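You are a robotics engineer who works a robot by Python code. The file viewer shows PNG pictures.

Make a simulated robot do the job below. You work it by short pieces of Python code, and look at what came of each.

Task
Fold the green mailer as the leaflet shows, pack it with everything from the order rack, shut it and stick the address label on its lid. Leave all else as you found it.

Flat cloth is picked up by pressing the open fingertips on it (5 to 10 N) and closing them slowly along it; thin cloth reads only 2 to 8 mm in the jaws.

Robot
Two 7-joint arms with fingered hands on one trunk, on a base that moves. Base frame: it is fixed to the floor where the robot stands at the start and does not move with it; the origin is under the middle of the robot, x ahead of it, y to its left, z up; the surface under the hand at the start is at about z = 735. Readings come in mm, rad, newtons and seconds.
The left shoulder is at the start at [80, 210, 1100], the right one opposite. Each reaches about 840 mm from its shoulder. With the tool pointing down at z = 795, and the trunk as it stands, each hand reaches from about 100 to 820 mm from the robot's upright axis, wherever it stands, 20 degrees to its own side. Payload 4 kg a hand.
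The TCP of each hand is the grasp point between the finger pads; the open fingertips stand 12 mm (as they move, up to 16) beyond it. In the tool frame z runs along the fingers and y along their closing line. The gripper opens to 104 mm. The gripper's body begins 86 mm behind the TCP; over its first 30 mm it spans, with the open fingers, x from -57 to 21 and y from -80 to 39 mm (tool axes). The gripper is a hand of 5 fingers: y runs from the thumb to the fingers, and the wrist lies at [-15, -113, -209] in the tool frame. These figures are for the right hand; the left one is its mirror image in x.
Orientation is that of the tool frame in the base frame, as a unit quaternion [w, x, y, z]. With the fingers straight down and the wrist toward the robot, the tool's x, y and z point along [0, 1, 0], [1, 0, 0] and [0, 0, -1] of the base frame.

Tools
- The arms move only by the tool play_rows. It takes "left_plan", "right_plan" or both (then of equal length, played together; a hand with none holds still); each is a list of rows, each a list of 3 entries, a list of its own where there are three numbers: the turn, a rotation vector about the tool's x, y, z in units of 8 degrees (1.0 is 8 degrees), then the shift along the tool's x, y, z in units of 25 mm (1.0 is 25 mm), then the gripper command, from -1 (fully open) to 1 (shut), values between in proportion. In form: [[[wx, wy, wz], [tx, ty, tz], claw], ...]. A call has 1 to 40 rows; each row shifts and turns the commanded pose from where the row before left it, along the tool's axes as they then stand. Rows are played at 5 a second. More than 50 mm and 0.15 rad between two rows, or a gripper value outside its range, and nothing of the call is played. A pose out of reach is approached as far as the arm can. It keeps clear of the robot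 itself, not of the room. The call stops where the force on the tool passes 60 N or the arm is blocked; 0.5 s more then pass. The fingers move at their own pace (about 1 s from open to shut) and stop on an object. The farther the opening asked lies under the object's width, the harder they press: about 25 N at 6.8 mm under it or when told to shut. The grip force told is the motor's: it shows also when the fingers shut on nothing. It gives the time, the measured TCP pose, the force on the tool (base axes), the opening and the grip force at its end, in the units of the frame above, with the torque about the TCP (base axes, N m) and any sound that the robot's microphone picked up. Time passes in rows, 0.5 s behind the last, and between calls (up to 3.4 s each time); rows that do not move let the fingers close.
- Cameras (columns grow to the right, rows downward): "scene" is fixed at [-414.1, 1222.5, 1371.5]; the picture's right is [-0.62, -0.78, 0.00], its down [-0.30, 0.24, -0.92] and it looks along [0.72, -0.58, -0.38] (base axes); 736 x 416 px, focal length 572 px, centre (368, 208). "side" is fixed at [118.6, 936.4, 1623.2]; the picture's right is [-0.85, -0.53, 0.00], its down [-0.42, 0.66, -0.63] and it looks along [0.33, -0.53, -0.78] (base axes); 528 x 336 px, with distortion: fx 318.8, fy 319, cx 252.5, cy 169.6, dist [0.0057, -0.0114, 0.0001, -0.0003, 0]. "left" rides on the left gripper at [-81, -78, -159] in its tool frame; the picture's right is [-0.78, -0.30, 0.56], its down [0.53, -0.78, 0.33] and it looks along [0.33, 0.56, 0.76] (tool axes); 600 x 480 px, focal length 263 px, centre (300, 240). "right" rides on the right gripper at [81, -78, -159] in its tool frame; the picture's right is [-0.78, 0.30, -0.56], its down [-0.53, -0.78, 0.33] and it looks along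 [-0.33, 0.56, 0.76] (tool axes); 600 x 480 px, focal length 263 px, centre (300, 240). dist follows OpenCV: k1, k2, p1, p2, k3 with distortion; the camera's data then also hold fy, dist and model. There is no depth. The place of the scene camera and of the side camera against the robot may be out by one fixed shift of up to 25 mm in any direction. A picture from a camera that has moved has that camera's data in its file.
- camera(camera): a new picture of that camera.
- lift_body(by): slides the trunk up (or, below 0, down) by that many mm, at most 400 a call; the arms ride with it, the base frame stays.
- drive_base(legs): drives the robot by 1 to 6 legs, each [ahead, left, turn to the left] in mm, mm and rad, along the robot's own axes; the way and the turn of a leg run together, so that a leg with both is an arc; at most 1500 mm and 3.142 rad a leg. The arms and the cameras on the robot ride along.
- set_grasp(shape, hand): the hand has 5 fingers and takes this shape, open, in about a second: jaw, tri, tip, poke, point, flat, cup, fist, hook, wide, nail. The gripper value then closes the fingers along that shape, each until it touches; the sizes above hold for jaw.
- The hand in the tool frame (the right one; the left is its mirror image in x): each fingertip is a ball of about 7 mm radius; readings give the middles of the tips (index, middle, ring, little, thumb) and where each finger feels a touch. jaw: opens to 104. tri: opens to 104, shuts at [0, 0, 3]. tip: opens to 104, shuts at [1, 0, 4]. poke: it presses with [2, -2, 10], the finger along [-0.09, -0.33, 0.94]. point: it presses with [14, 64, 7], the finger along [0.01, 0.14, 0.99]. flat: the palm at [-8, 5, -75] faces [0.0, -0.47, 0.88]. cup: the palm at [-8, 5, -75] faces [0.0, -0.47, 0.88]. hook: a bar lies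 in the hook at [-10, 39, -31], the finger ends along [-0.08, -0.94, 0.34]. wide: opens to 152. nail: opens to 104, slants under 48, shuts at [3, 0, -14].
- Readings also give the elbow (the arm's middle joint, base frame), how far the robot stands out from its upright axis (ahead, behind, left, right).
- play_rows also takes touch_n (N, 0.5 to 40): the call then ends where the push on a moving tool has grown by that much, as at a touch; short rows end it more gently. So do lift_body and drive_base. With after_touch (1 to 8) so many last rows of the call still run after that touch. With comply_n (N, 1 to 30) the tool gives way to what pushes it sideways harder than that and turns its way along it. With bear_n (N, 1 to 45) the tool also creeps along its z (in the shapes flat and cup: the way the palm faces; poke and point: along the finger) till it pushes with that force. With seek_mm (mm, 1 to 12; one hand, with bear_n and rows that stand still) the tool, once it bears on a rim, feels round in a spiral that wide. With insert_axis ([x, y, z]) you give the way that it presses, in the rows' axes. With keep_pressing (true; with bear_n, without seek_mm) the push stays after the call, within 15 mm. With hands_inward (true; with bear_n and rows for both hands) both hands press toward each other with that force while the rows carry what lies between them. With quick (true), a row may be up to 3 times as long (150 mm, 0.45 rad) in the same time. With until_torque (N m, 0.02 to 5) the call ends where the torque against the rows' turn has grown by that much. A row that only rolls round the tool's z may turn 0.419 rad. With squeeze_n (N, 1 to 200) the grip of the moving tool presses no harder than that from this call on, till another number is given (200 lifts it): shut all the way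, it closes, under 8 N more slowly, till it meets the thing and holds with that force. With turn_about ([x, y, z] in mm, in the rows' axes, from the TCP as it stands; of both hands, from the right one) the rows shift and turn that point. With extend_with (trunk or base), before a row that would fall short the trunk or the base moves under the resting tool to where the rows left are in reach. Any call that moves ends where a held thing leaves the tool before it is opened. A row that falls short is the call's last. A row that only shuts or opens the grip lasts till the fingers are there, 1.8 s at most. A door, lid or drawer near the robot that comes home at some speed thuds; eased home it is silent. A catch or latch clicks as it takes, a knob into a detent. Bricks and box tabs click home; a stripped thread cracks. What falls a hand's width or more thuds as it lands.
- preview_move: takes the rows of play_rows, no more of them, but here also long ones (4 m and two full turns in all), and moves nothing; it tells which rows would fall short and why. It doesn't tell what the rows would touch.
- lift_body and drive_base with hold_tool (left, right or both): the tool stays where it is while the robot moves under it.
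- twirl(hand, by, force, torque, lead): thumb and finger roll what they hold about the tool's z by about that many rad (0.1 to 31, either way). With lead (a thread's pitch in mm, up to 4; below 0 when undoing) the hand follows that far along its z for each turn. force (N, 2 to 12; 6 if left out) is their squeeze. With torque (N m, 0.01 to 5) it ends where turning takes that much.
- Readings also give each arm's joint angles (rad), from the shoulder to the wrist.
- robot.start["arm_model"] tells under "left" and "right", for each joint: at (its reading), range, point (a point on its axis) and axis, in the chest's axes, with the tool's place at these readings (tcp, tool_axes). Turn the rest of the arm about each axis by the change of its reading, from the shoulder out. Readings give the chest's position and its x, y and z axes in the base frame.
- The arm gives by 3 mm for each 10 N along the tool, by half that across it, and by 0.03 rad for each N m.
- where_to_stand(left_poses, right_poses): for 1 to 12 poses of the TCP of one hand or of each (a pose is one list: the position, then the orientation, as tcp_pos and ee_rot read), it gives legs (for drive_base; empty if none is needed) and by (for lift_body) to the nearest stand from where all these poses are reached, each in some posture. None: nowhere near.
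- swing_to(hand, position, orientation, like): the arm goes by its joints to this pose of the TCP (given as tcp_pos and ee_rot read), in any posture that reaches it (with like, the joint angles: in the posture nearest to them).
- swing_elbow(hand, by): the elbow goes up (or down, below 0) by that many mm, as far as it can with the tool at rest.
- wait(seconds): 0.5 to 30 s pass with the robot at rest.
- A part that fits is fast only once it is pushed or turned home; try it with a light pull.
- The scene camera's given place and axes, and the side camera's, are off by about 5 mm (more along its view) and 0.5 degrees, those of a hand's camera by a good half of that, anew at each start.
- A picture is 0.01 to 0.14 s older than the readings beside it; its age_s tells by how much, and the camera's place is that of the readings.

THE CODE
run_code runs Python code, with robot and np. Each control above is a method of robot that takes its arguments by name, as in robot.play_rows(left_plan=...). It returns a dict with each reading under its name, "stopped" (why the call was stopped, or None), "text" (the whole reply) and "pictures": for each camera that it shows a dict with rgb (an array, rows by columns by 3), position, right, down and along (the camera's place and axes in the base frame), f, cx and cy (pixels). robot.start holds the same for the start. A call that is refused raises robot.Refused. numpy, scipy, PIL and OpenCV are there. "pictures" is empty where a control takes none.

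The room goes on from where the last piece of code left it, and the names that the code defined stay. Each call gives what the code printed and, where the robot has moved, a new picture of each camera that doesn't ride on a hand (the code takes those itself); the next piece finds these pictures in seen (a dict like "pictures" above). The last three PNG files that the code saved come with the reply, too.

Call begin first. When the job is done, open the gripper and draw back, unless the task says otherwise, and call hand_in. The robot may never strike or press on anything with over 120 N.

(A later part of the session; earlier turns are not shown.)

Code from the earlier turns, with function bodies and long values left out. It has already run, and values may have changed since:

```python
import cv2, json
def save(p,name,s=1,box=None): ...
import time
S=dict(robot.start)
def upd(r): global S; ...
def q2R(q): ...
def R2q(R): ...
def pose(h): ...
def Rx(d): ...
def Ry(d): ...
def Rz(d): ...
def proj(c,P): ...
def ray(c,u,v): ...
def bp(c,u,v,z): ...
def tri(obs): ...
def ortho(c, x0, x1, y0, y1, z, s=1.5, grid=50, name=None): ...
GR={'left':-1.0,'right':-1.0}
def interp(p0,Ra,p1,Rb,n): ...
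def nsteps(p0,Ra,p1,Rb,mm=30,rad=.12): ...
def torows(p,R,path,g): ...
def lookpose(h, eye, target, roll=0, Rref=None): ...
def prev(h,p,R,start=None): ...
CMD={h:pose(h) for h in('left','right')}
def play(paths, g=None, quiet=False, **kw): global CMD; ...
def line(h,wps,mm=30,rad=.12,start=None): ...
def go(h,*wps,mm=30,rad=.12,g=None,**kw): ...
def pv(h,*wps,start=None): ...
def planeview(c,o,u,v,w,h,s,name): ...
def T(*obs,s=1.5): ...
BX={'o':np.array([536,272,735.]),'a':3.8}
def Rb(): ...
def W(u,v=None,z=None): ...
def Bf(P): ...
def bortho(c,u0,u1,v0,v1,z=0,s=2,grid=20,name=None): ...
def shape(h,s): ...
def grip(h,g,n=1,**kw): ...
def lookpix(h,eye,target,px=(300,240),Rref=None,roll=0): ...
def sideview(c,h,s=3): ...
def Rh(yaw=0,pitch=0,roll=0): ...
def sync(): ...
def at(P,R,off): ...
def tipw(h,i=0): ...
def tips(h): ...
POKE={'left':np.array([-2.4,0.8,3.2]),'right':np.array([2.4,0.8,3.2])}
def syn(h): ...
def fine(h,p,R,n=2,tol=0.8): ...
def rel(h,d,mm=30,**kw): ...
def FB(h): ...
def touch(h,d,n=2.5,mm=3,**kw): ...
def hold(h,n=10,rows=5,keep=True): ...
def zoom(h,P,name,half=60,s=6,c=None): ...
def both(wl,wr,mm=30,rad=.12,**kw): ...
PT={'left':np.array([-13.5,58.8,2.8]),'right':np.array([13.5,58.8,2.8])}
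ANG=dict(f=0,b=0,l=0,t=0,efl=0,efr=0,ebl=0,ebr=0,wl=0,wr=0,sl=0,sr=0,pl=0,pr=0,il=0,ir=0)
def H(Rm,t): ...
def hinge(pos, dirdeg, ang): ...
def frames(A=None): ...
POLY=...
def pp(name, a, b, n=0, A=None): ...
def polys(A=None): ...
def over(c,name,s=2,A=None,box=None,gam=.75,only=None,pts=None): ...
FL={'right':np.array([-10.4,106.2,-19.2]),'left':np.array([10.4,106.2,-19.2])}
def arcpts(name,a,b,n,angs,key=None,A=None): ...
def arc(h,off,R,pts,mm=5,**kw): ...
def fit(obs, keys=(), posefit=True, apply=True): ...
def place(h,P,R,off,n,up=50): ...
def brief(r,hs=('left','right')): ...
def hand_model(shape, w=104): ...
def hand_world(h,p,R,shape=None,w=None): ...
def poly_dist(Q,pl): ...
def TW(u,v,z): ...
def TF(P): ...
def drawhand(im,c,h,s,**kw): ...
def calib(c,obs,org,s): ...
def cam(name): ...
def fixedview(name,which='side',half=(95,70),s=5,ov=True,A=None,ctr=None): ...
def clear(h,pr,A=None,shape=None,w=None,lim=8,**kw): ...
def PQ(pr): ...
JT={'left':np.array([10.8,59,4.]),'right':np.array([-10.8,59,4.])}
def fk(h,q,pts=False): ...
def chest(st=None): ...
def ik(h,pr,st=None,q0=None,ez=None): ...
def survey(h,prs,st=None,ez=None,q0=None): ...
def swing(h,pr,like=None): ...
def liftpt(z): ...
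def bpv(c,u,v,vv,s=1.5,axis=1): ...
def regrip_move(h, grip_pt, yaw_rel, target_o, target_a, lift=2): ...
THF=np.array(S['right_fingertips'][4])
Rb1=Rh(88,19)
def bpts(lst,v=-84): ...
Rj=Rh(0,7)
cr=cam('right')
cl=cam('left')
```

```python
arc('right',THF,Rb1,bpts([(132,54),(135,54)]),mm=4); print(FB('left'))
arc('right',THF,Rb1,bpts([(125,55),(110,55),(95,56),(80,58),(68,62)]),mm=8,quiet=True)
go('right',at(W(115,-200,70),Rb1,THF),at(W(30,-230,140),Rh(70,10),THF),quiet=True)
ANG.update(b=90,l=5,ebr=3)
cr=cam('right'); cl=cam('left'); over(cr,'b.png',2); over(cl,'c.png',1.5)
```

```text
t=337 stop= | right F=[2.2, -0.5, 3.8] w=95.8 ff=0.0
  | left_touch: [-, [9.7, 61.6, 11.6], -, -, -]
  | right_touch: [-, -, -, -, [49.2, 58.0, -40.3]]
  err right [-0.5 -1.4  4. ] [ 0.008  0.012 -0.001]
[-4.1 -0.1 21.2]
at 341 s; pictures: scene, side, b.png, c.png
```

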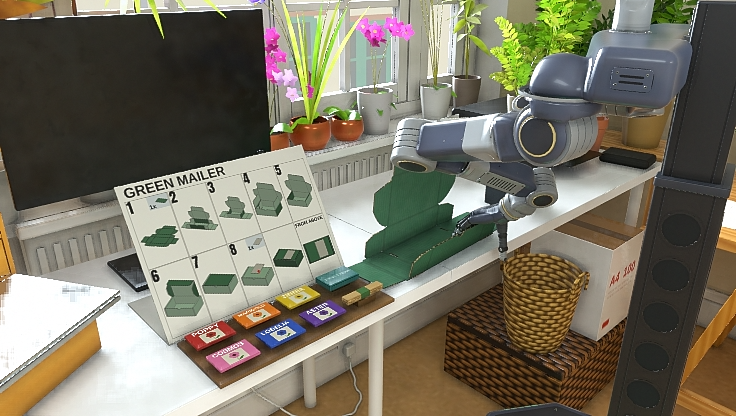

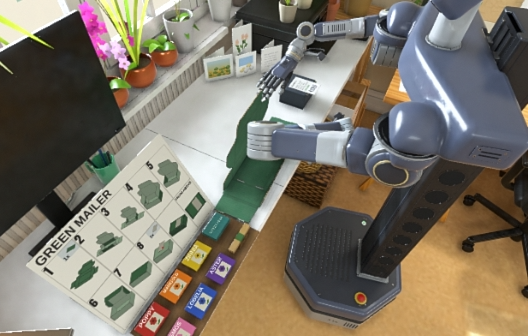

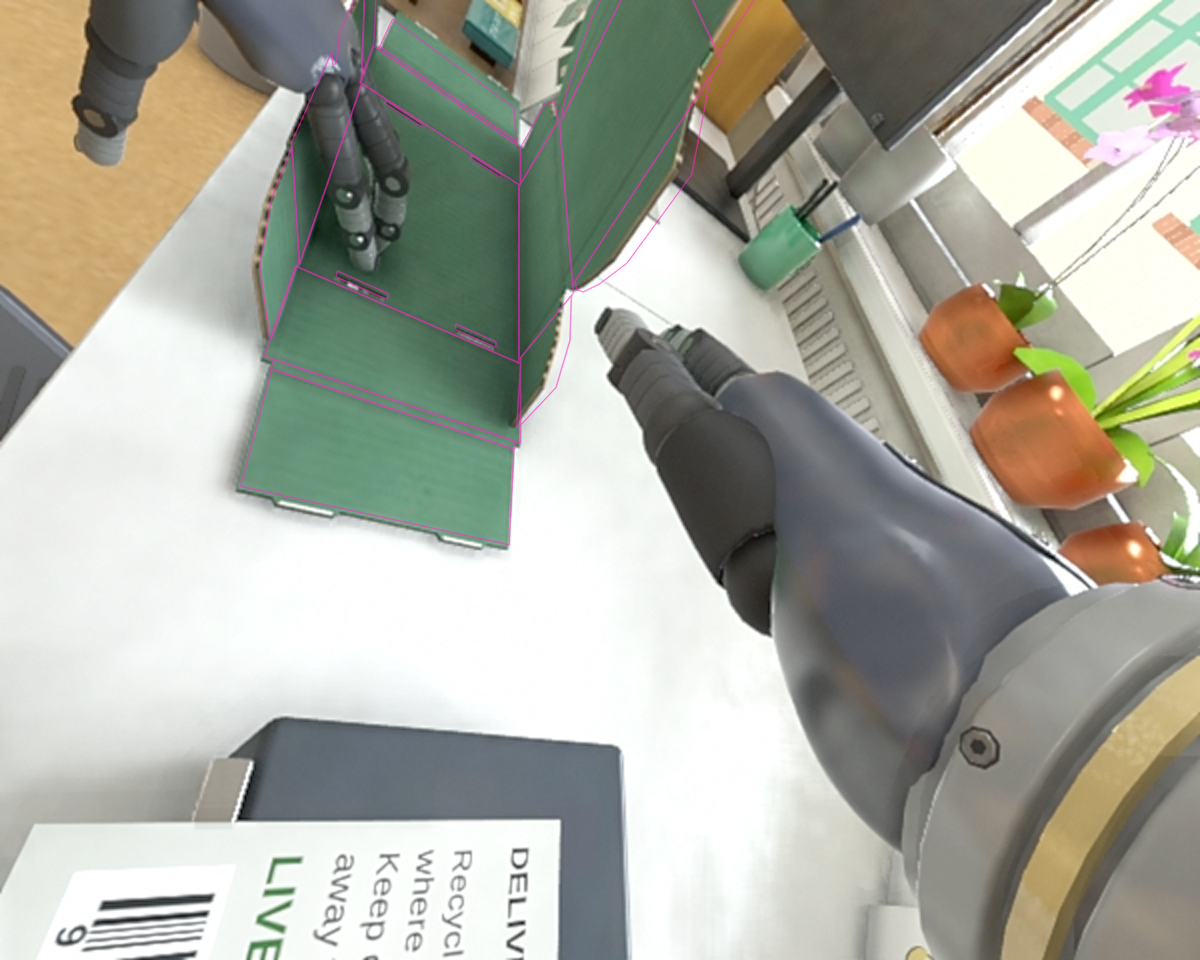

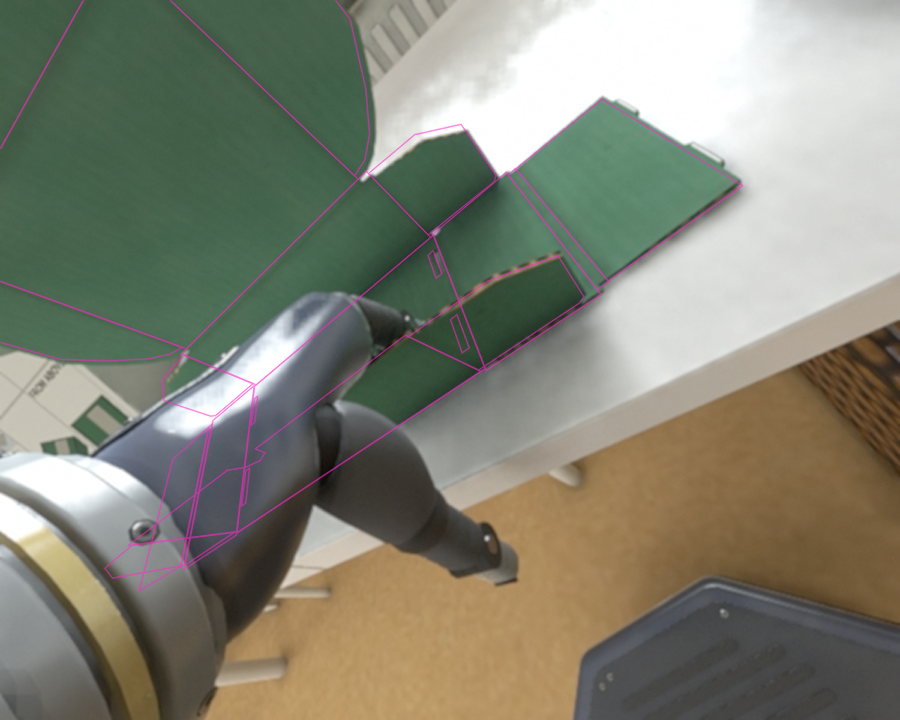

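```python
fit([(cr,2,'ir',63,61,509,548),(cr,2,'ir',63,-61,237,490),(cr,2,'base',-35,-101.5,363,289),(cr,2,'base',35,-101.5,476,339),(cr,2,'base',-66.7,-105.3,299,265),(cr,2,'base',66.7,-105.3,519,362),
 (cr,2,'l',0,-98,570,287),(cr,2,'l',129.5,-98,713,45),(cr,2,'wr',55,58,672,172),(cr,2,'ebr',62,47,544,388),(cr,2,'efr',62,-47,259,283),
 (cl,1.5,'ir',63,-61,741,184),(cl,1.5,'ir',63,61,603,97),(cl,1.5,'base',66.7,-105.3,434,233),(cl,1.5,'ebr',62,47,464,130),(cl,1.5,'efr',62,-47,560,254),(cl,1.5,'l',0,-98,362,180)],['b','f','l','ebr','wr'])
syn('left'); rel('left',[0,0,25],mm=8,quiet=True); go('left',(W(-110,0,130),Rh(-10,10)),quiet=True)
go('right',(W(-80,-260,170),Rh(30,10)),quiet=True)
x,y,hd=S['robot x, y, heading']
r=upd(robot.lift_body(by=70)); sync()
d=Rz(-np.degrees(0.066))@np.array([-45-x,250-y,0])
r=upd(robot.drive_base(legs=[[0,0,0.066-hd],[d[0],d[1],0]])); sync(); brief(r); print(S['robot x, y, heading']); tips('left'); tips('right')
```

```text
shift [ 0.8 -1.3 -0.2] {'b': 92.3, 'f': 75.2, 'l': 5.6, 'ebr': 7.9, 'wr': -26.8} res [ 0.5  1.6  0.6  0.5  0.6  0.5  1.2  4.2 53.4  1.8  8.   3.   0.8  2.2
  1.9  0.2  1.1]
BX [467.1 300.2 736. ] 7.6 in table frame [-68.4  32.7   0. ]
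t=351 stop= | left F=[0.1, 0.3, 0.5] w=98.0 ff=0.1 | right F=[0.3, -0.0, 0.0] w=95.8 ff=0.0
[-43.3, 246.2, 0.071]
left tips B: [[-161.5, -29.4, 192.9], [-152.7, -14.2, 191.7], [-146.4, 2.1, 195.4], [-145.2, 17.5, 213.8], [-264.8, 21.5, 179.6]] elbow [309.8, 542.4, 1210.8] q [0.124, 1.59, -2.033, 2.353, 0.538, -1.566, 2.068]
right tips B: [[-154.2, -227.0, 278.3], [-138.3, -245.3, 268.4], [-139.4, -268.9, 271.8], [-150.9, -297.5, 285.5], [-205.1, -215.4, 292.4]] elbow [31.5, 11.7, 897.2] q [1.862, 0.168, -0.876, 2.449, 1.098, -2.011, -0.62]
at 351 s; pictures: scene, side
```

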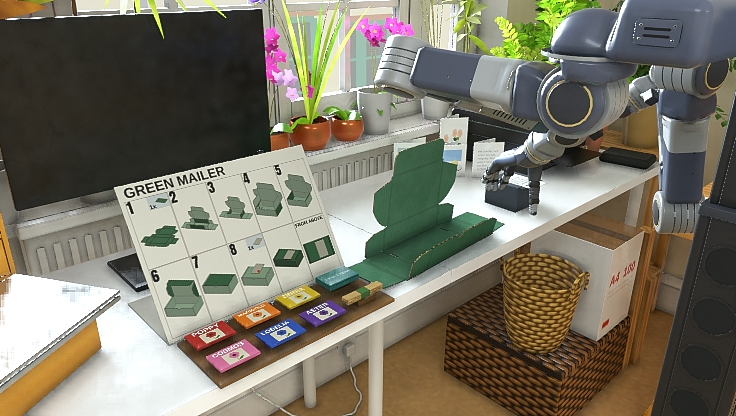

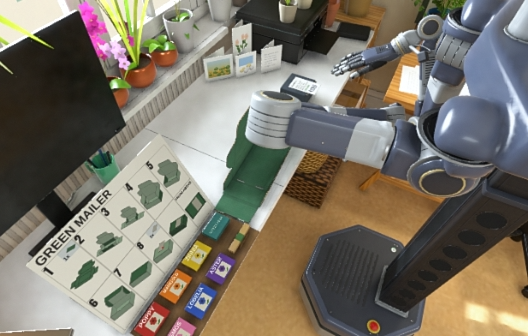

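```python
ANG['wr']=7
QM=[0.8,0.75,-1.3,1.6,0.6,-1.2,0.4]
for h,pr in(('right',(W(-90,-190,170),Rh(10,0))),('left',(W(-75,30,140),Rh(0,0)))):
    q,e,P=ik(h,pr,None,QM,1000); print(h,q.round(2),e,P[3].round(0)); swing(h,pr,q)
shape('left','tri'); shape('right','jaw')
cl=cam('left'); cr=cam('right'); over(cl,'a.png',1.5); over(cr,'b.png',1.5)
```

```text
right [ 1.21  0.86 -1.56  2.11  0.61 -1.37  0.52] 0.0015481995962676783 [ 130. -168.  999.]
t=354 stop= | right F=[-0.2, 0.1, 0.0] w=95.8 ff=0.0
right tips B: [[2.8, -159.9, 197.1], [13.1, -181.2, 185.9], [8.4, -204.1, 191.0], [-5.7, -229.5, 208.1], [-40.8, -140.1, 217.8]] elbow [124.3, -159.6, 990.5] q [1.22, 0.813, -1.531, 2.119, 0.6, -1.389, 0.48]
left [ 0.47  0.85 -1.53  1.91  0.25 -1.67  1.28] 0.00260795399175572 [202. 599. 999.]
t=356 stop= | left F=[0.6, -0.9, 0.0] w=98.0 ff=0.1
left tips B: [[-17.6, 23.6, 136.9], [-15.4, 41.0, 135.7], [-15.4, 58.4, 139.7], [-17.9, 72.9, 158.7], [-133.3, 30.8, 138.3]] elbow [194.2, 596.6, 989.9] q [0.463, 0.812, -1.497, 1.918, 0.222, -1.686, 1.239]
at 358 s; pictures: scene, side, a.png, b.png
```

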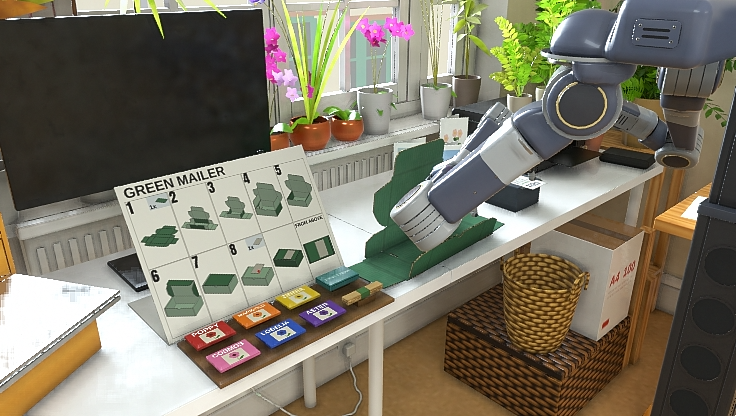

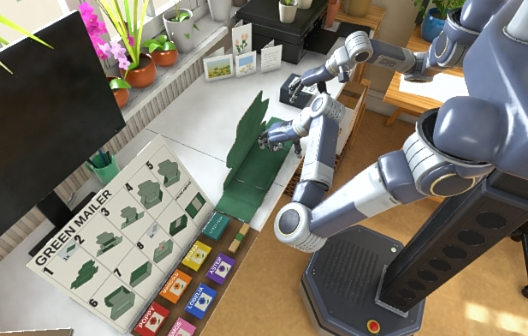

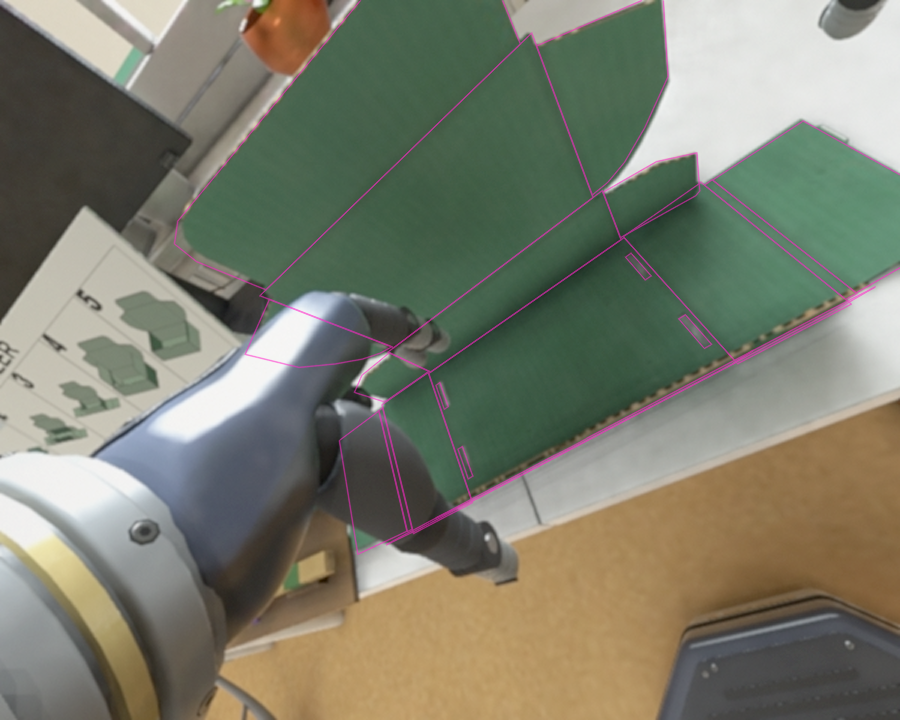

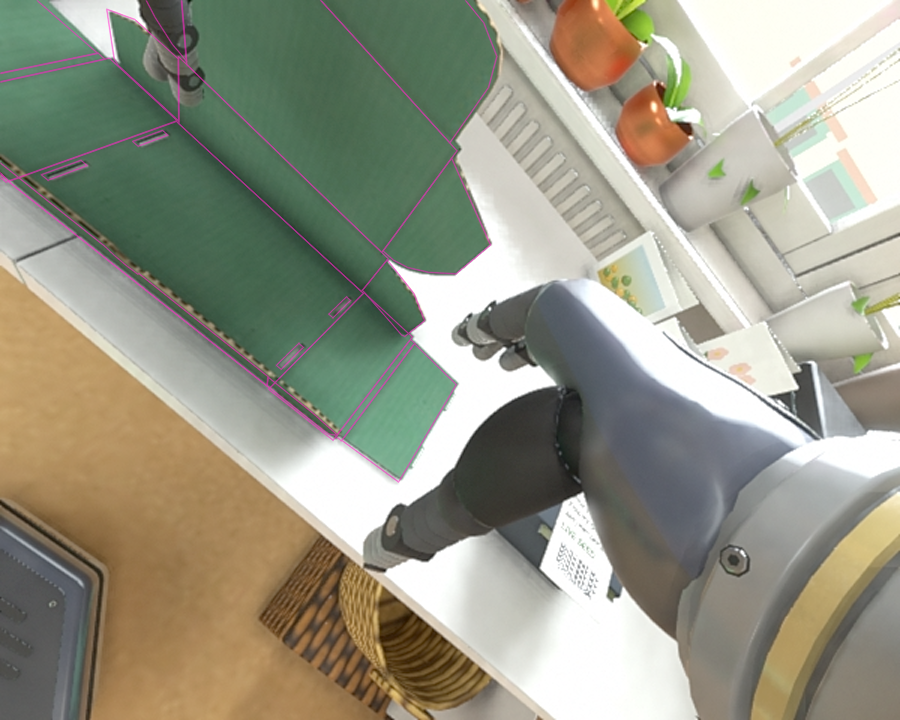

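```python
def slide(h,g,yaw_rel,pitch,targets,opening=0.0,sq=8,up=75):
    syn(h); Rg=Rh(yaw_rel,pitch); g=np.array(g,float); ax=Rg[:,2]
    go(h,(W(g)-ax*70,Rg),g=opening,quiet=True); fine(h,W(g)-ax*40,Rg,n=1)
    go(h,W(g),mm=10,quiet=True); r=grip(h,1.0,3,squeeze_n=sq); brief(r,[h])
    gp=Bf(CMD[h][0]); path=[]
    for to,ta in targets:
        o0,a0=BX['o'].copy(),BX['a']; n=int(max(abs(ta-a0)/2,np.linalg.norm(to-o0)/7,2))
        for t in np.linspace(0,1,n+1)[1:]:
            BX['o']=o0+(to-o0)*t; BX['a']=a0+(ta-a0)*t; path.append((W(gp),Rh(yaw_rel,pitch)))
    r=play({h:path})
    grip(h,opening,3,squeeze_n=200); p,R=CMD[h]; go(h,p-R[:,2]*up,mm=15,quiet=True)
slide('left',[-77,24,43],0,12,[(TW(-72,14,0),5.5),(TW(-138,4,0),3.8)])
go('left',(W(-75,130,130),Rh(-10,5)),quiet=True); go('right',(W(-80,-130,140),Rh(10,5)),quiet=True)
cl=cam('left'); cr=cam('right'); over(cl,'a.png',2); over(cr,'b.png',2)
```

```text
t=366 stop= | left F=[0.6, -0.2, 0.1] w=0.9 ff=8.1
  | left_touch: [[-8.4, 0.3, 2.9], [7.7, -0.6, 4.4], -, -, [0.2, -2.7, 2.1]]
t=369 stop= | left F=[-0.1, -0.5, -0.8] w=1.0 ff=8.1
  | left_touch: [[-8.8, 1.0, 3.0], [7.9, -0.6, 4.8], -, -, [0.0, -2.6, 3.7]]
  err left [-2.1  0.5 -1.4] [-0.002  0.005  0.002]
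at 375 s; pictures: scene, side, a.png, b.png
```

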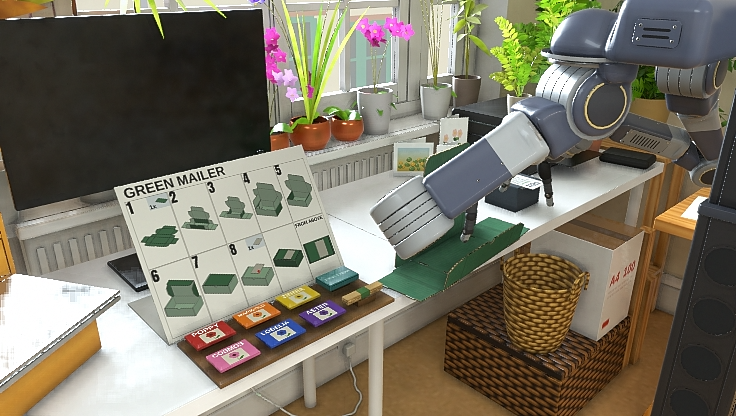

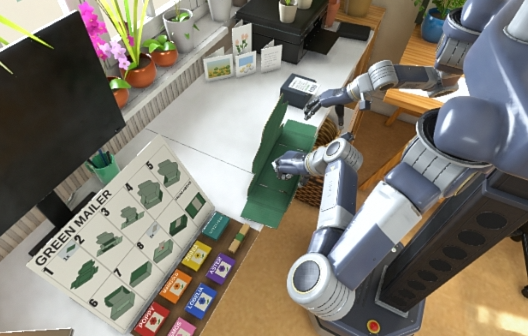

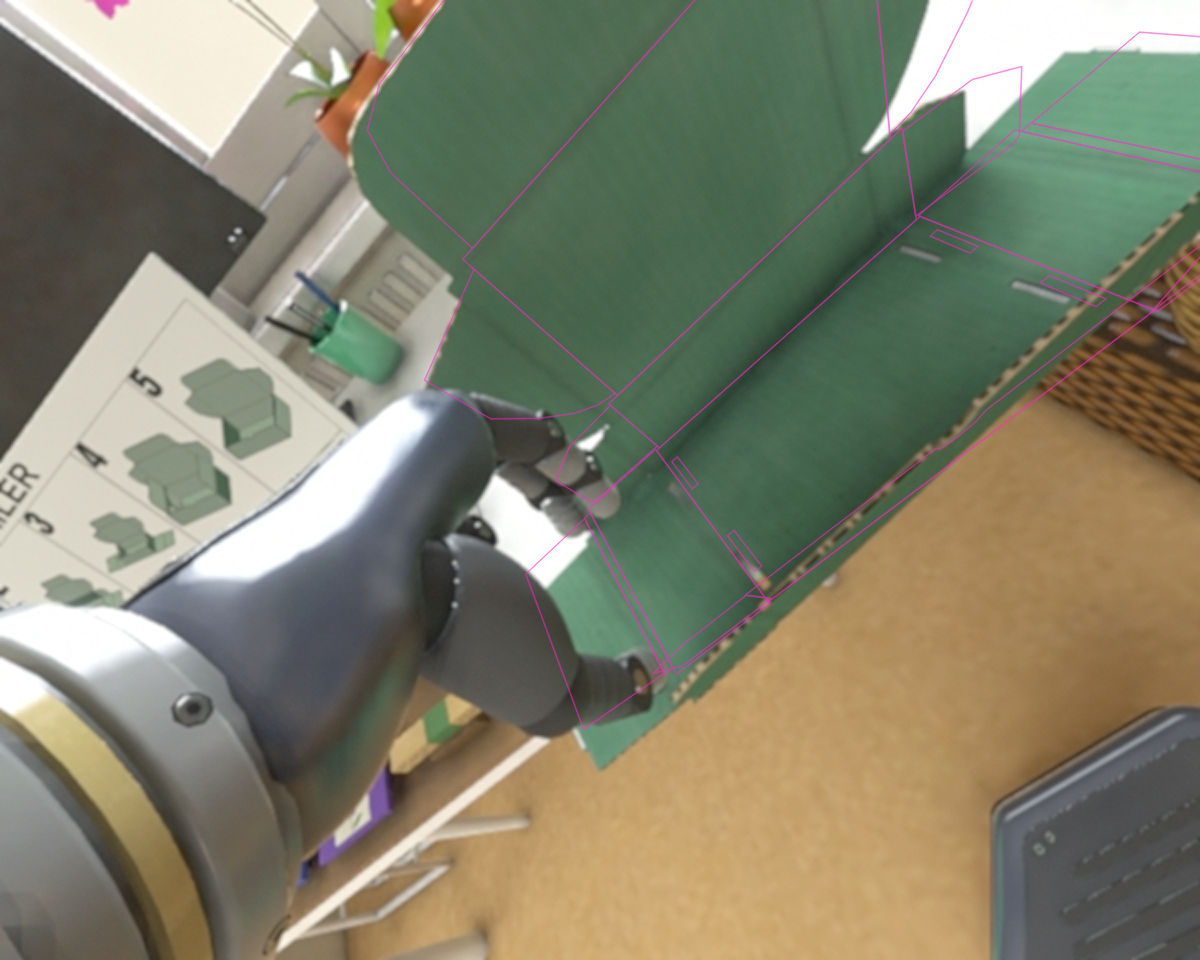

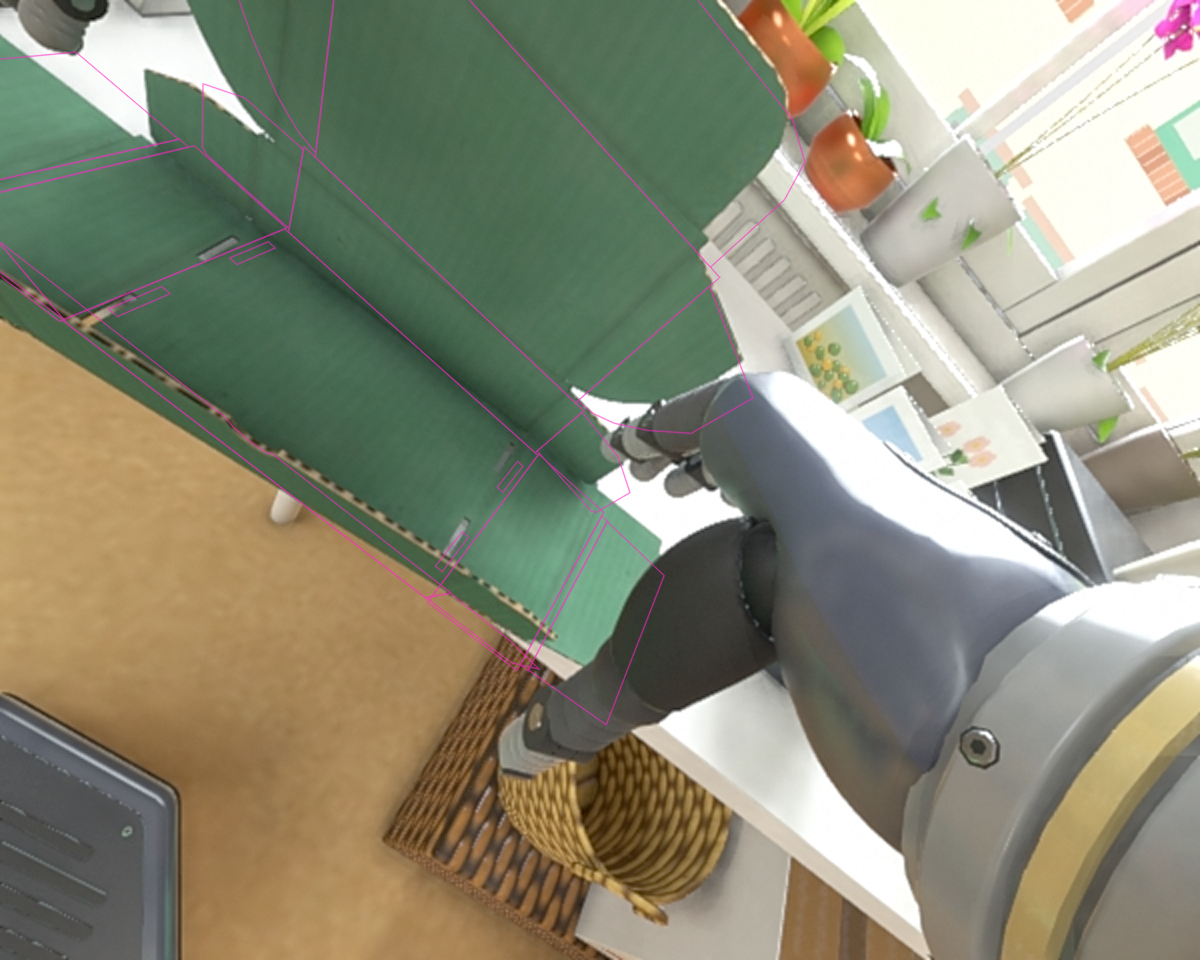

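```python
from scipy.optimize import minimize
def robot_mask(c):
    Hh,Ww=c['rgb'].shape[:2]; m=np.zeros((Hh,Ww),np.uint8); cc,Rc=chest()
    for h in('left','right'):
        lb,P,r=hand_world(h,*pose(h)); keep=np.linalg.norm(P-c['position'],axis=1)>r+25; keep&=~((lb=='camera')&(np.linalg.norm(P-c['position'],axis=1)<90)); P=P[keep]; r=r[keep]+3
        J=cc+fk(h,S[h+'_joint angles'])[2]@Rc.T
        ex=np.vstack([np.linspace(J[1],J[3],12),np.linspace(J[3],J[5],12)]); P=np.vstack([P,ex]); r=np.r_[r,[65]*12,[58]*12]
        uv=proj(c,P); z=(P-c['position'])@c['along']
        for (u,v),rr,zz in zip(uv,r,z):
            if zz>rr*.8 and abs(u)<3000 and abs(v)<3000: cv2.circle(m,(int(u),int(v)),int(rr*c['f']/zz*1.1),1,-1)
    return m>0
def classes(c):
    hsv=cv2.cvtColor(np.ascontiguousarray(c['rgb']),cv2.COLOR_RGB2HSV).astype(float); h,s,v=hsv[...,0]*2,hsv[...,1]/255,hsv[...,2]/255
    g=(h>118)&(h<170)&(s>.24)&(v>.07); rm=robot_mask(c)
    bg=~g&~rm&(v>.3)
    return g,bg
def sil(c,o,a,A,ss=2):
    Hh,Ww=c['rgb'].shape[:2]; m=np.zeros((Hh*ss,Ww*ss),np.uint8); Rm=Rz(a)
    for k,P in polys(A).items():
        if k.startswith('slot'): continue
        Q=o+P@Rm.T; z=(Q-c['position'])@c['along']
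        if z.min()<15: 
            out=[]
            for i in range(len(Q)):
                j=(i+1)%len(Q)
                if z[i]>=15: out.append(Q[i])
                if (z[i]>=15)!=(z[j]>=15): out.append(Q[i]+(Q[j]-Q[i])*(15-z[i])/(z[j]-z[i]))
            if len(out)<3: continue
            Q=np.array(out)
        cv2.fillPoly(m,[((proj(c,Q)*ss-.5)*8).astype(np.int32)],255,cv2.LINE_8,3)
    return cv2.resize(m,(Ww,Hh),interpolation=cv2.INTER_AREA)/255.
def afit(cs,keys=(),posefit=True,apply=True):
    o0,a0=BX['o'].copy(),BX['a']; D=[]
    for c in cs:
        g,bg=classes(c); near=cv2.dilate((sil(c,o0,a0,{})>0).astype(np.uint8),np.ones((61,61),np.uint8))>0
        D.append((c,(bg.astype(np.float32)-(g&near).astype(np.float32)),(g&near).sum()))
    def cost(x):
        A=dict(zip(keys,x[3:])); o=o0+Rz(a0)@[x[0],x[1],0]
        return sum((sil(c,o,a0+x[2],A)*w).sum()+n for c,w,n in D)+(0 if posefit else 1e3*(x[:3]**2).sum())+.2*((x-x0)**2).sum()
    x0=np.r_[0,0,0,[ANG[k] for k in keys]].astype(float); x=x0.copy(); f=cost(x); f0=f
    for step in(6,3,1.5,.7,.35):
        for it in range(8):
            imp=False
            for i in range(len(x)):
                for sg in(1,-1):
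                    while True:
                        y=x.copy(); y[i]+=sg*step*(.5 if i==2 else 1); fy=cost(y)
                        if fy<f-1e-6: x,f,imp=y,fy,True
                        else: break
            if not imp: break
    print('afit shift',x[:3].round(1),dict(zip(keys,x[3:].round(1).tolist())),'cost %.0f->%.0f'%(f0,f))
    if apply: BX['o']=o0+Rz(a0)@[x[0],x[1],0]; BX['a']=a0+x[2]; ANG.update(dict(zip(keys,x[3:].tolist())))
    print('box in table frame',TF(BX['o']).round(1),'yaw',round(BX['a'],1))
t0=time.time(); afit([cl,cr],['f','b','l','t']); print(time.time()-t0)
over(cl,'a.png',1.5); over(cr,'b.png',1.5)
```

```text
afit shift [-0.4  7.8  6.4] {'f': 75.9, 'b': 93.0, 'l': 4.9, 't': 1.5} cost 17703->6108
box in table frame [-138.4   11.9    0. ] yaw 10.1
3.0002362728118896
at 375 s; pictures: a.png, b.png
```

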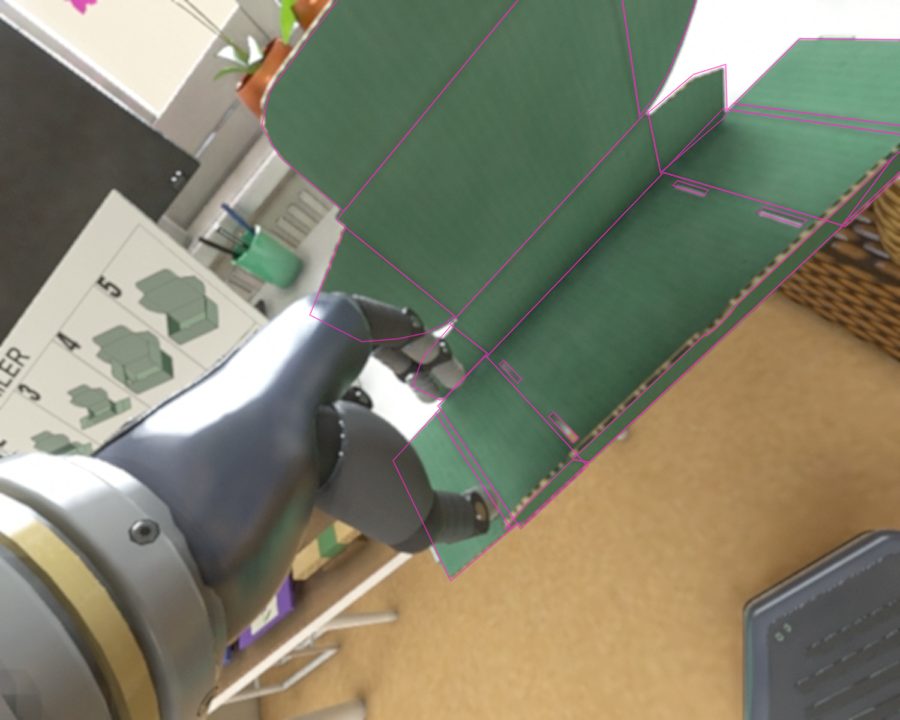

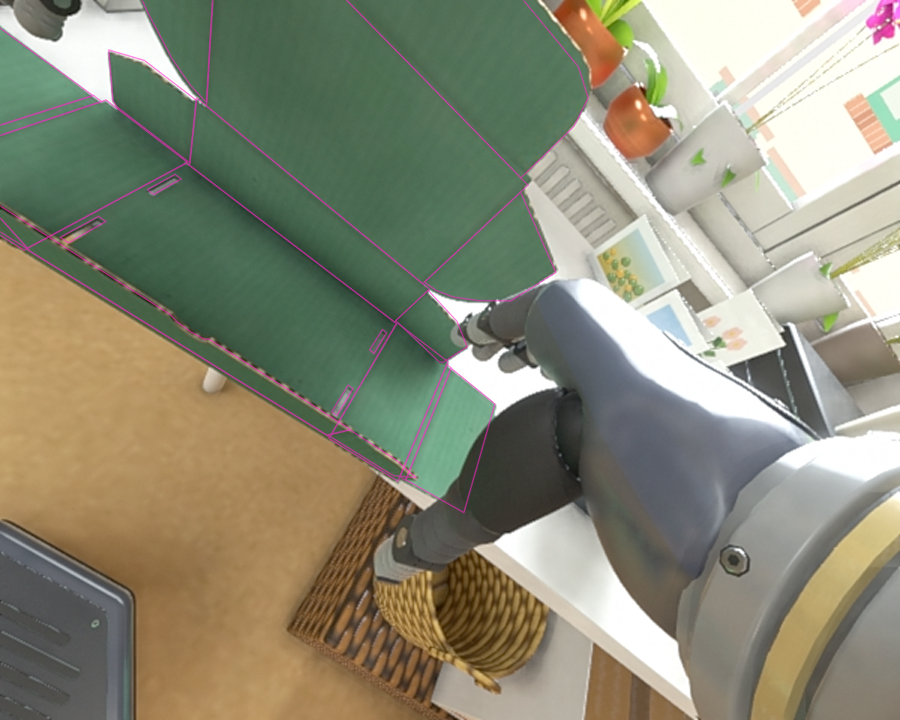

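```python
def mind(h,pr,A=None,shape=None,w=None,skip=(),only=None,ex=()):
    lb,P,r=hand_world(h,*pr,shape,w); Pb=Bf(P); best=(1e9,'','')
    keep=~np.isin(lb,ex) if len(ex) else np.ones(len(lb),bool)
    for k,Fm in frames(A).items():
        if k in skip or (only and k not in only): continue
        d=(poly_dist((Pb-Fm[:3,3])@Fm[:3,:3],POLY[k])-r-1)[keep]; i=d.argmin()
        if d[i]<best[0]: best=(d[i],k,lb[keep][i])
    return best
res=[]
for shp,off in(('poke',POKE['left']),('point',PT['left'])):
  for yaw in(0,-30,-45,-60,-75,-90):
    for pit in(0,10,20):
      for roll in(0,10,20):
        for u in(5,15,25,35):
            pr=at(W(u,40,9),Rh(yaw,pit,roll),off); d=mind('left',pr,{'f':135},shp,only=('f','b','l','t','efl','wl','ebl'))
            res.append((round(d[0],1),shp,yaw,pit,roll,u,d[1],d[2]))
res.sort(reverse=True)
for x in res[:12]: print(x)
```

```text
(np.float64(3.4), 'poke', -90, 0, 20, 15, 'f', np.str_('thumb'))
(np.float64(2.3), 'poke', -90, 0, 10, 5, 'f', np.str_('thumb'))
(np.float64(2.0), 'poke', -90, 0, 20, 25, 'l', np.str_('little'))
(np.float64(2.0), 'point', -90, 20, 20, 15, 'efl', np.str_('thumb'))
(np.float64(1.7), 'poke', -90, 10, 20, 25, 'l', np.str_('little'))
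(np.float64(1.7), 'point', -90, 10, 20, 15, 'l', np.str_('little'))
(np.float64(1.6), 'poke', -90, 20, 20, 25, 'l', np.str_('little'))
(np.float64(0.9), 'point', -90, 20, 10, 5, 'wl', np.str_('little'))
(np.float64(0.6), 'point', -90, 0, 20, 15, 'l', np.str_('little'))
(np.float64(0.3), 'point', -75, 0, 20, 25, 'f', np.str_('thumb'))
(np.float64(0.1), 'poke', -90, 10, 10, 5, 'f', np.str_('thumb'))
(np.float64(-0.5), 'poke', -90, 10, 20, 15, 'f', np.str_('thumb'))
at 375 s; pictures: none, as the robot has not moved
```

```python
Rk=Rh(-90,10,15); hp=at(W(24,35,9),Rk,POKE['left']); Rf=Rh(8,10)
print(clear('left',hp,{'f':134},'poke',lim=12))
for th in(76,100,134): print(th,clear('right',at(W(pp('f',50,-25,-9,{'f':th})),Rf,FL['right']),{'f':th},'flat',lim=15,other=(hp[0],hp[1],'poke')))
syn('left'); go('left',(W(-60,150,170),Rh(-40,5)),quiet=True); shape('left','poke'); shape('right','flat'); sync()
ups=[at(W(-15,35,130),Rk,POKE['left']),at(W(0,35,60),Rk,POKE['left']),at(W(24,35,22),Rk,POKE['left'])]
for u_ in ups: print(clear('left',u_,None,'poke',lim=12))
pv('left',*ups,hp)
```

```text
l/little:-3 base/index:-0 b/little:2 TABLE/index:3 wl/palm:9
76 f/middle:1
100 f/middle:1
134 f/middle:1


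l/little:-4 wl/palm:8 b/little:11
9 every row is in reach
at 380 s; pictures: scene, side
```

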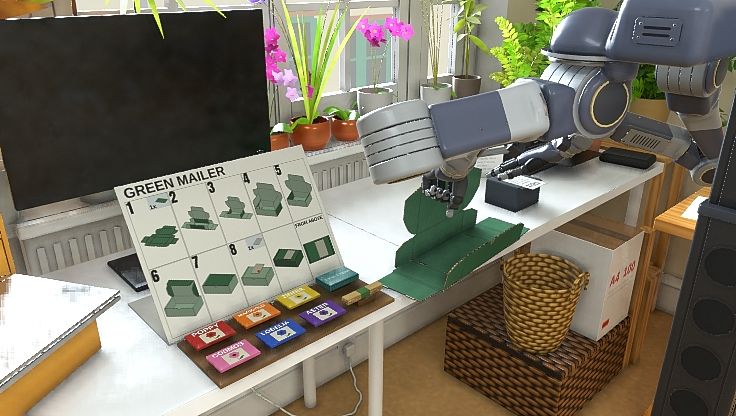

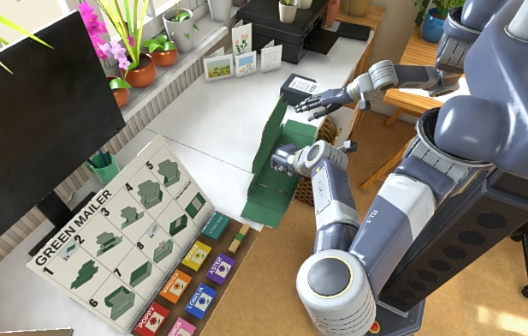

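```python
def press(h,n,maxd=14):
    syn(h); r=play({h:line(h,[CMD[h][0]+[0,0,-16]],mm=2)},touch_n=2,quiet=True) ; syn(h); d=0
    for i in range(6):
        fz=FB(h)[2]
        if fz>n*.88 or d>=maxd: break
        st=float(np.clip((n-fz)*.28,1,4)); d+=st; rel(h,[0,0,-st],mm=2,quiet=True)
    print('press',h,FB(h),'depth %.1f'%d,np.round(Bf(tipw(h)),1))
go('right',at(W(-125,-60,120),Rf,FL['right']),quiet=True)
go('left',ups[0],ups[1],at(W(17,33,22),Rk,POKE['left']),quiet=True)
fine('left',*at(W(17,33,18),Rk,POKE['left']),n=1); press('left',18)
FL['right']=np.array(S['right_fingertips'][1]); syn('right')
go('right',at(W(-125,27,55),Rf,FL['right']),quiet=True); fine('right',*at(W(-105,27,47),Rf,FL['right']),n=1)
arc('right',FL['right'],Rf,arcpts('f',50,-27,-9,[75,85,95,105,113,120,125,129,133]),mm=6); print(FB('left'))
cl=cam('left'); over(cl,'a.png',1.5,{'f':133})
arc('right',FL['right'],Rf,arcpts('f',50,-27,-9,[120,105,90,75]),mm=8,quiet=True); rel('right',[-30,0,0],quiet=True)
ANG['f']=91
cl=cam('left'); cr=cam('right'); afit([cl,cr],['f']); over(cl,'b.png',1.5); over(cr,'c.png',1.5)
```

```text
t=388 stop=stopped in row 6 (left hand): the force on the tool changed by as much | left F=[-0.6, -0.2, -0.6] w=0.2 ff=0.1
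  err left [1.6 2.  9.7] [0. 0. 0.]
press left [-2.3  1.6 16.3] depth 8.2 [19.  33.6  9.4]
t=394 stop= | right F=[-0.4, 0.2, -0.1] w=0.2 ff=0.1
  | left_touch: [[-4.7, 3.8, 10.9], -, -, -, -]
  | right hand out of reach, approached as far as the arm can: row 8 (row 8: joint 3 at its end (1 is at the shoulder); short by 7.0 mm and 0.0 rad)
  err right [ -6.1 -89.1  81.2] [-0.011  0.021 -0.033]
[-2.3  3.9 17.2]
afit shift [2.6 3.  0. ] {'f': 49.4} cost 28450->7623
box in table frame [-136.    15.1    0. ] yaw 10.1
at 399 s; pictures: scene, side, a.png, b.png, c.png
```

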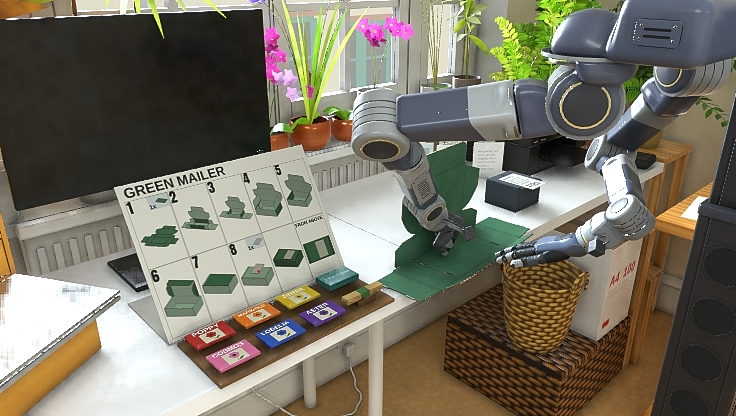

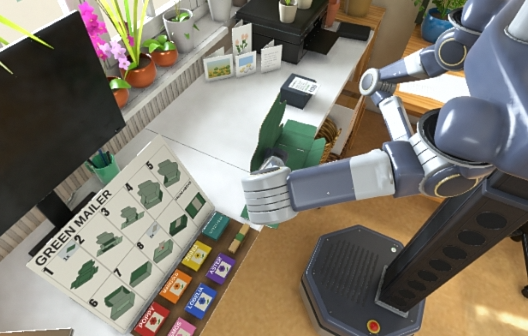

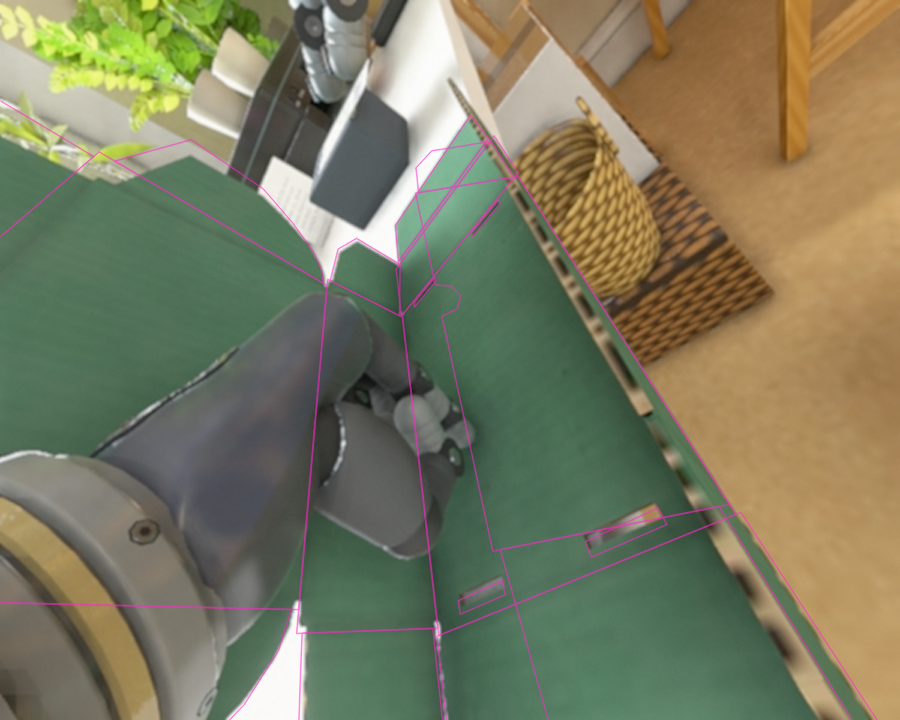

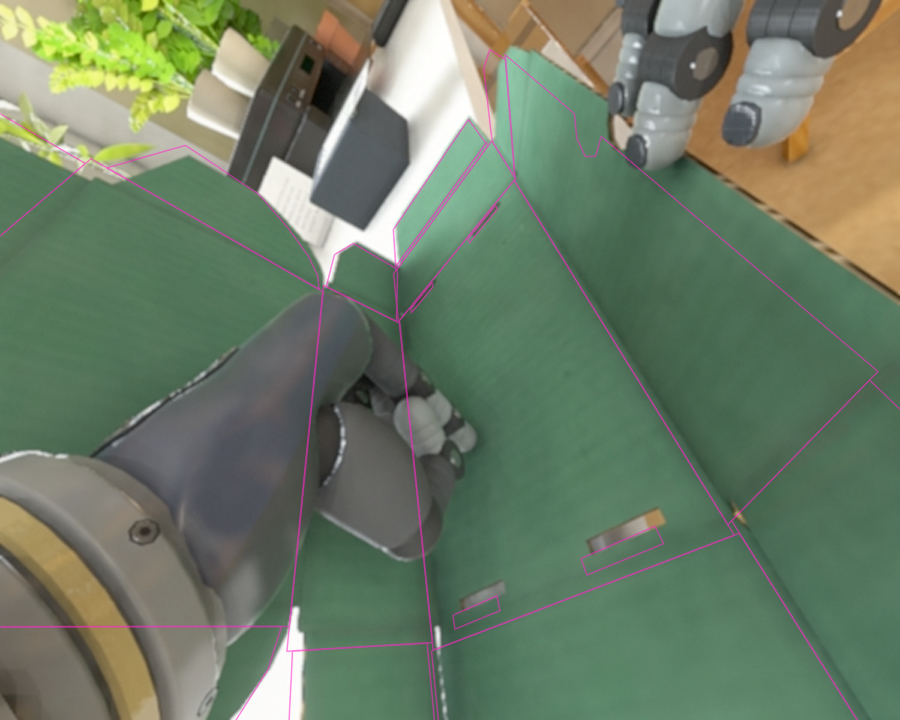

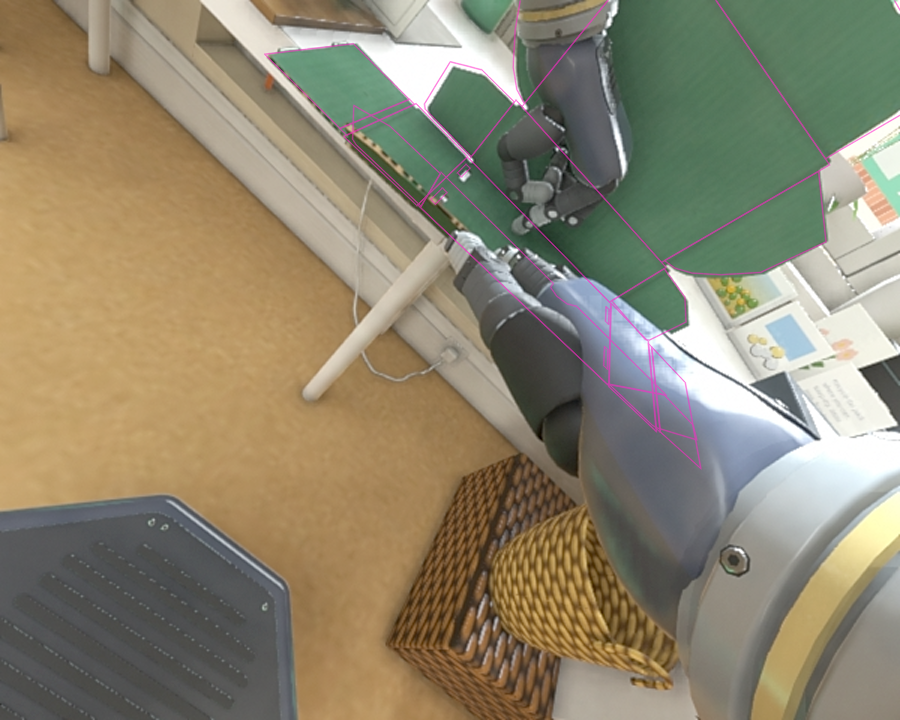

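```python
class Short(Exception): pass
_play=play
def play(paths,g=None,quiet=False,check=True,**kw):
    if check:
        n=max(len(v) for v in paths.values())
        for h,v in paths.items():
            k=max(1,int(np.ceil(len(v)/40))); vv=list(v)[k-1::k]
            if len(v)%k: vv=vv[:39]+[v[-1]]
            if max(np.linalg.norm(a[0]-CMD[h][0])+100*np.linalg.norm(a[1]-CMD[h][1]) for a in vv)<.5: continue
            t=robot.preview_move(**{h+'_plan':torows(*CMD[h],vv,GR[h])})['text']
            if 'every row is in reach' not in t: raise Short(t.split('\n')[0])
    r=_play(paths,g,quiet,**kw)
    if 'out of reach' in r['text']: sync(); brief(r,list(paths)); raise Short('fell short while playing')
    if r['stopped'] and not any(k in kw for k in('touch_n','until_torque')): raise Short(r['stopped'])
    return r
syn('right'); tips('right')
rel('right',[0,0,45],mm=10,quiet=True); rel('right',[-30,-60,20],quiet=True); tips('right')
pr=at(W(-160,-10,80),Rf,FL['right']); q,e,P=ik('right',pr,None,[-0.356,-0.471,-0.316,1.625,-0.951,-0.599,1.126]); print(q.round(2),e,P[3].round(0))
survey('right',[pr,at(W(-120,27,30),Rf,FL['right']),at(W(-40,27,43),Rf,FL['right'])],None,None,q)
survey('right',[pr,at(W(-120,27,30),Rf,FL['right']),at(W(-40,27,43),Rf,FL['right'])],None,None,[1.8,0.6,-2.2,1.6,0.5,-0.6,0.3])
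```

```text
right tips B: [[-134.9, 46.7, 49.2], [-120.4, 24.9, 47.5], [-127.4, 2.1, 49.9], [-147.0, -22.2, 56.5], [-181.7, 69.2, 64.7]] elbow [222.3, -37.4, 965.9] q [0.469, 0.632, -2.562, 1.941, -0.435, -1.679, 1.916]
Traceback (most recent call last):
  File "code68", line 18, in <module>
    rel('right',[0,0,45],mm=10,quiet=True); rel('right',[-30,-60,20],quiet=True); tips('right')
                                            ~~~^^^^^^^^^^^^^^^^^^^^^^^^^^^^^^^^^
  File "code14", line 10, in rel
    p,R=CMD[h]; return go(h,(p+Rb()@np.array(d,float),R),mm=mm,**kw)
                       ~~^^^^^^^^^^^^^^^^^^^^^^^^^^^^^^^^^^^^^^^^^^^
  File "code5", line 37, in go
    return play({h:line(h,wps,mm,rad)},g=None if g is None else {h:g},**kw)
  File "code68", line 12, in play
    if 'every row is in reach' not in t: raise Short(t.split('\n')[0])
                                         ^^^^^^^^^^^^^^^^^^^^^^^^^^^^^
Short: right hand would fall short: row 2, 3 (row 2: joint 3, 6 at its end (1 is at the shoulder); short by 4.0 mm and 0.0 rad; another posture of the arm reaches the last pose; with extend_with the robot looks for a place from which the rows are in reach)
at 400 s; pictures: scene, side
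```

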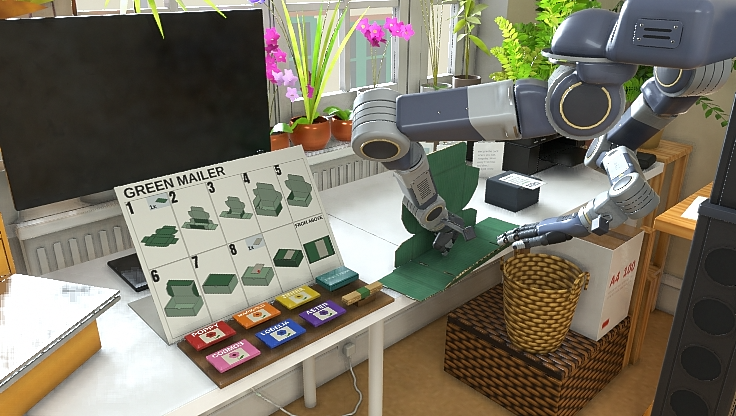

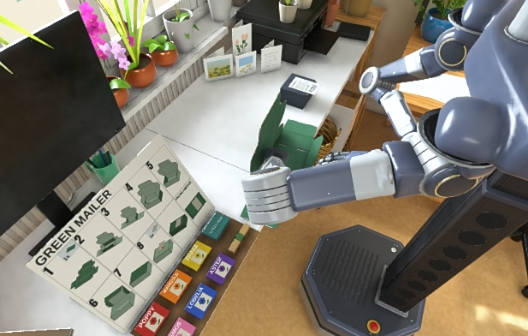

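```python
rel('left',[-12,0,25],mm=5,quiet=True)
r=upd(robot.drive_base(legs=[[-90,0,0]],hold_tool='left')); sync(); brief(r); tips('right'); tips('left')
pr=at(W(-230,-80,130),Rf,FL['right']); q,e,P=ik('right',pr,None,[-0.356,-0.471,-0.316,1.625,-0.951,-0.599,1.126]); print(q.round(2),e,P[3].round(0))
survey('right',[pr,at(W(-140,27,20),Rf,FL['right']),at(W(-40,27,43),Rf,FL['right'])],None,None,q)
```

```text
t=404 stop= | left F=[-0.1, 0.6, 0.5] w=0.2 ff=0.0 | right F=[0.8, -0.1, -0.1] w=0.0 ff=0.1
right tips B: [[-220.7, 55.6, 91.9], [-208.5, 33.4, 87.5], [-215.2, 10.3, 92.1], [-234.8, -14.0, 98.9], [-269.4, 77.5, 107.0]] elbow [136.7, -44.4, 965.5] q [0.469, 0.642, -2.505, 2.08, -0.417, -1.777, 1.817]
left tips B: [[5.1, 27.8, 26.7], [2.2, 41.2, 76.0], [16.0, 46.8, 86.9], [26.2, 50.6, 95.6], [-9.8, 38.7, 67.5]] elbow [204.3, 579.2, 1187.0] q [0.302, 1.485, -2.499, 1.196, 0.723, 0.337, 0.541]
[-0.64 -1.09 -0.21  2.38 -0.85 -0.67  0.93] 0.0020367793979165737 [-242. -144. 1074.]
   right err 0 q [-0.64 -1.09 -0.21  2.38 -0.85 -0.67  0.93] elbow [-242. -144. 1074.] sw 187
   right err 0 q [-0.55 -0.42 -0.36  1.81 -0.81 -0.83  0.97] elbow [-146.  -49.  930.] sw 338
   right err 0 q [-0.49 -0.15 -0.24  1.73 -0.49 -0.88  0.65] elbow [-88.   1. 902.] sw 359
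at 404 s; pictures: scene, side
```

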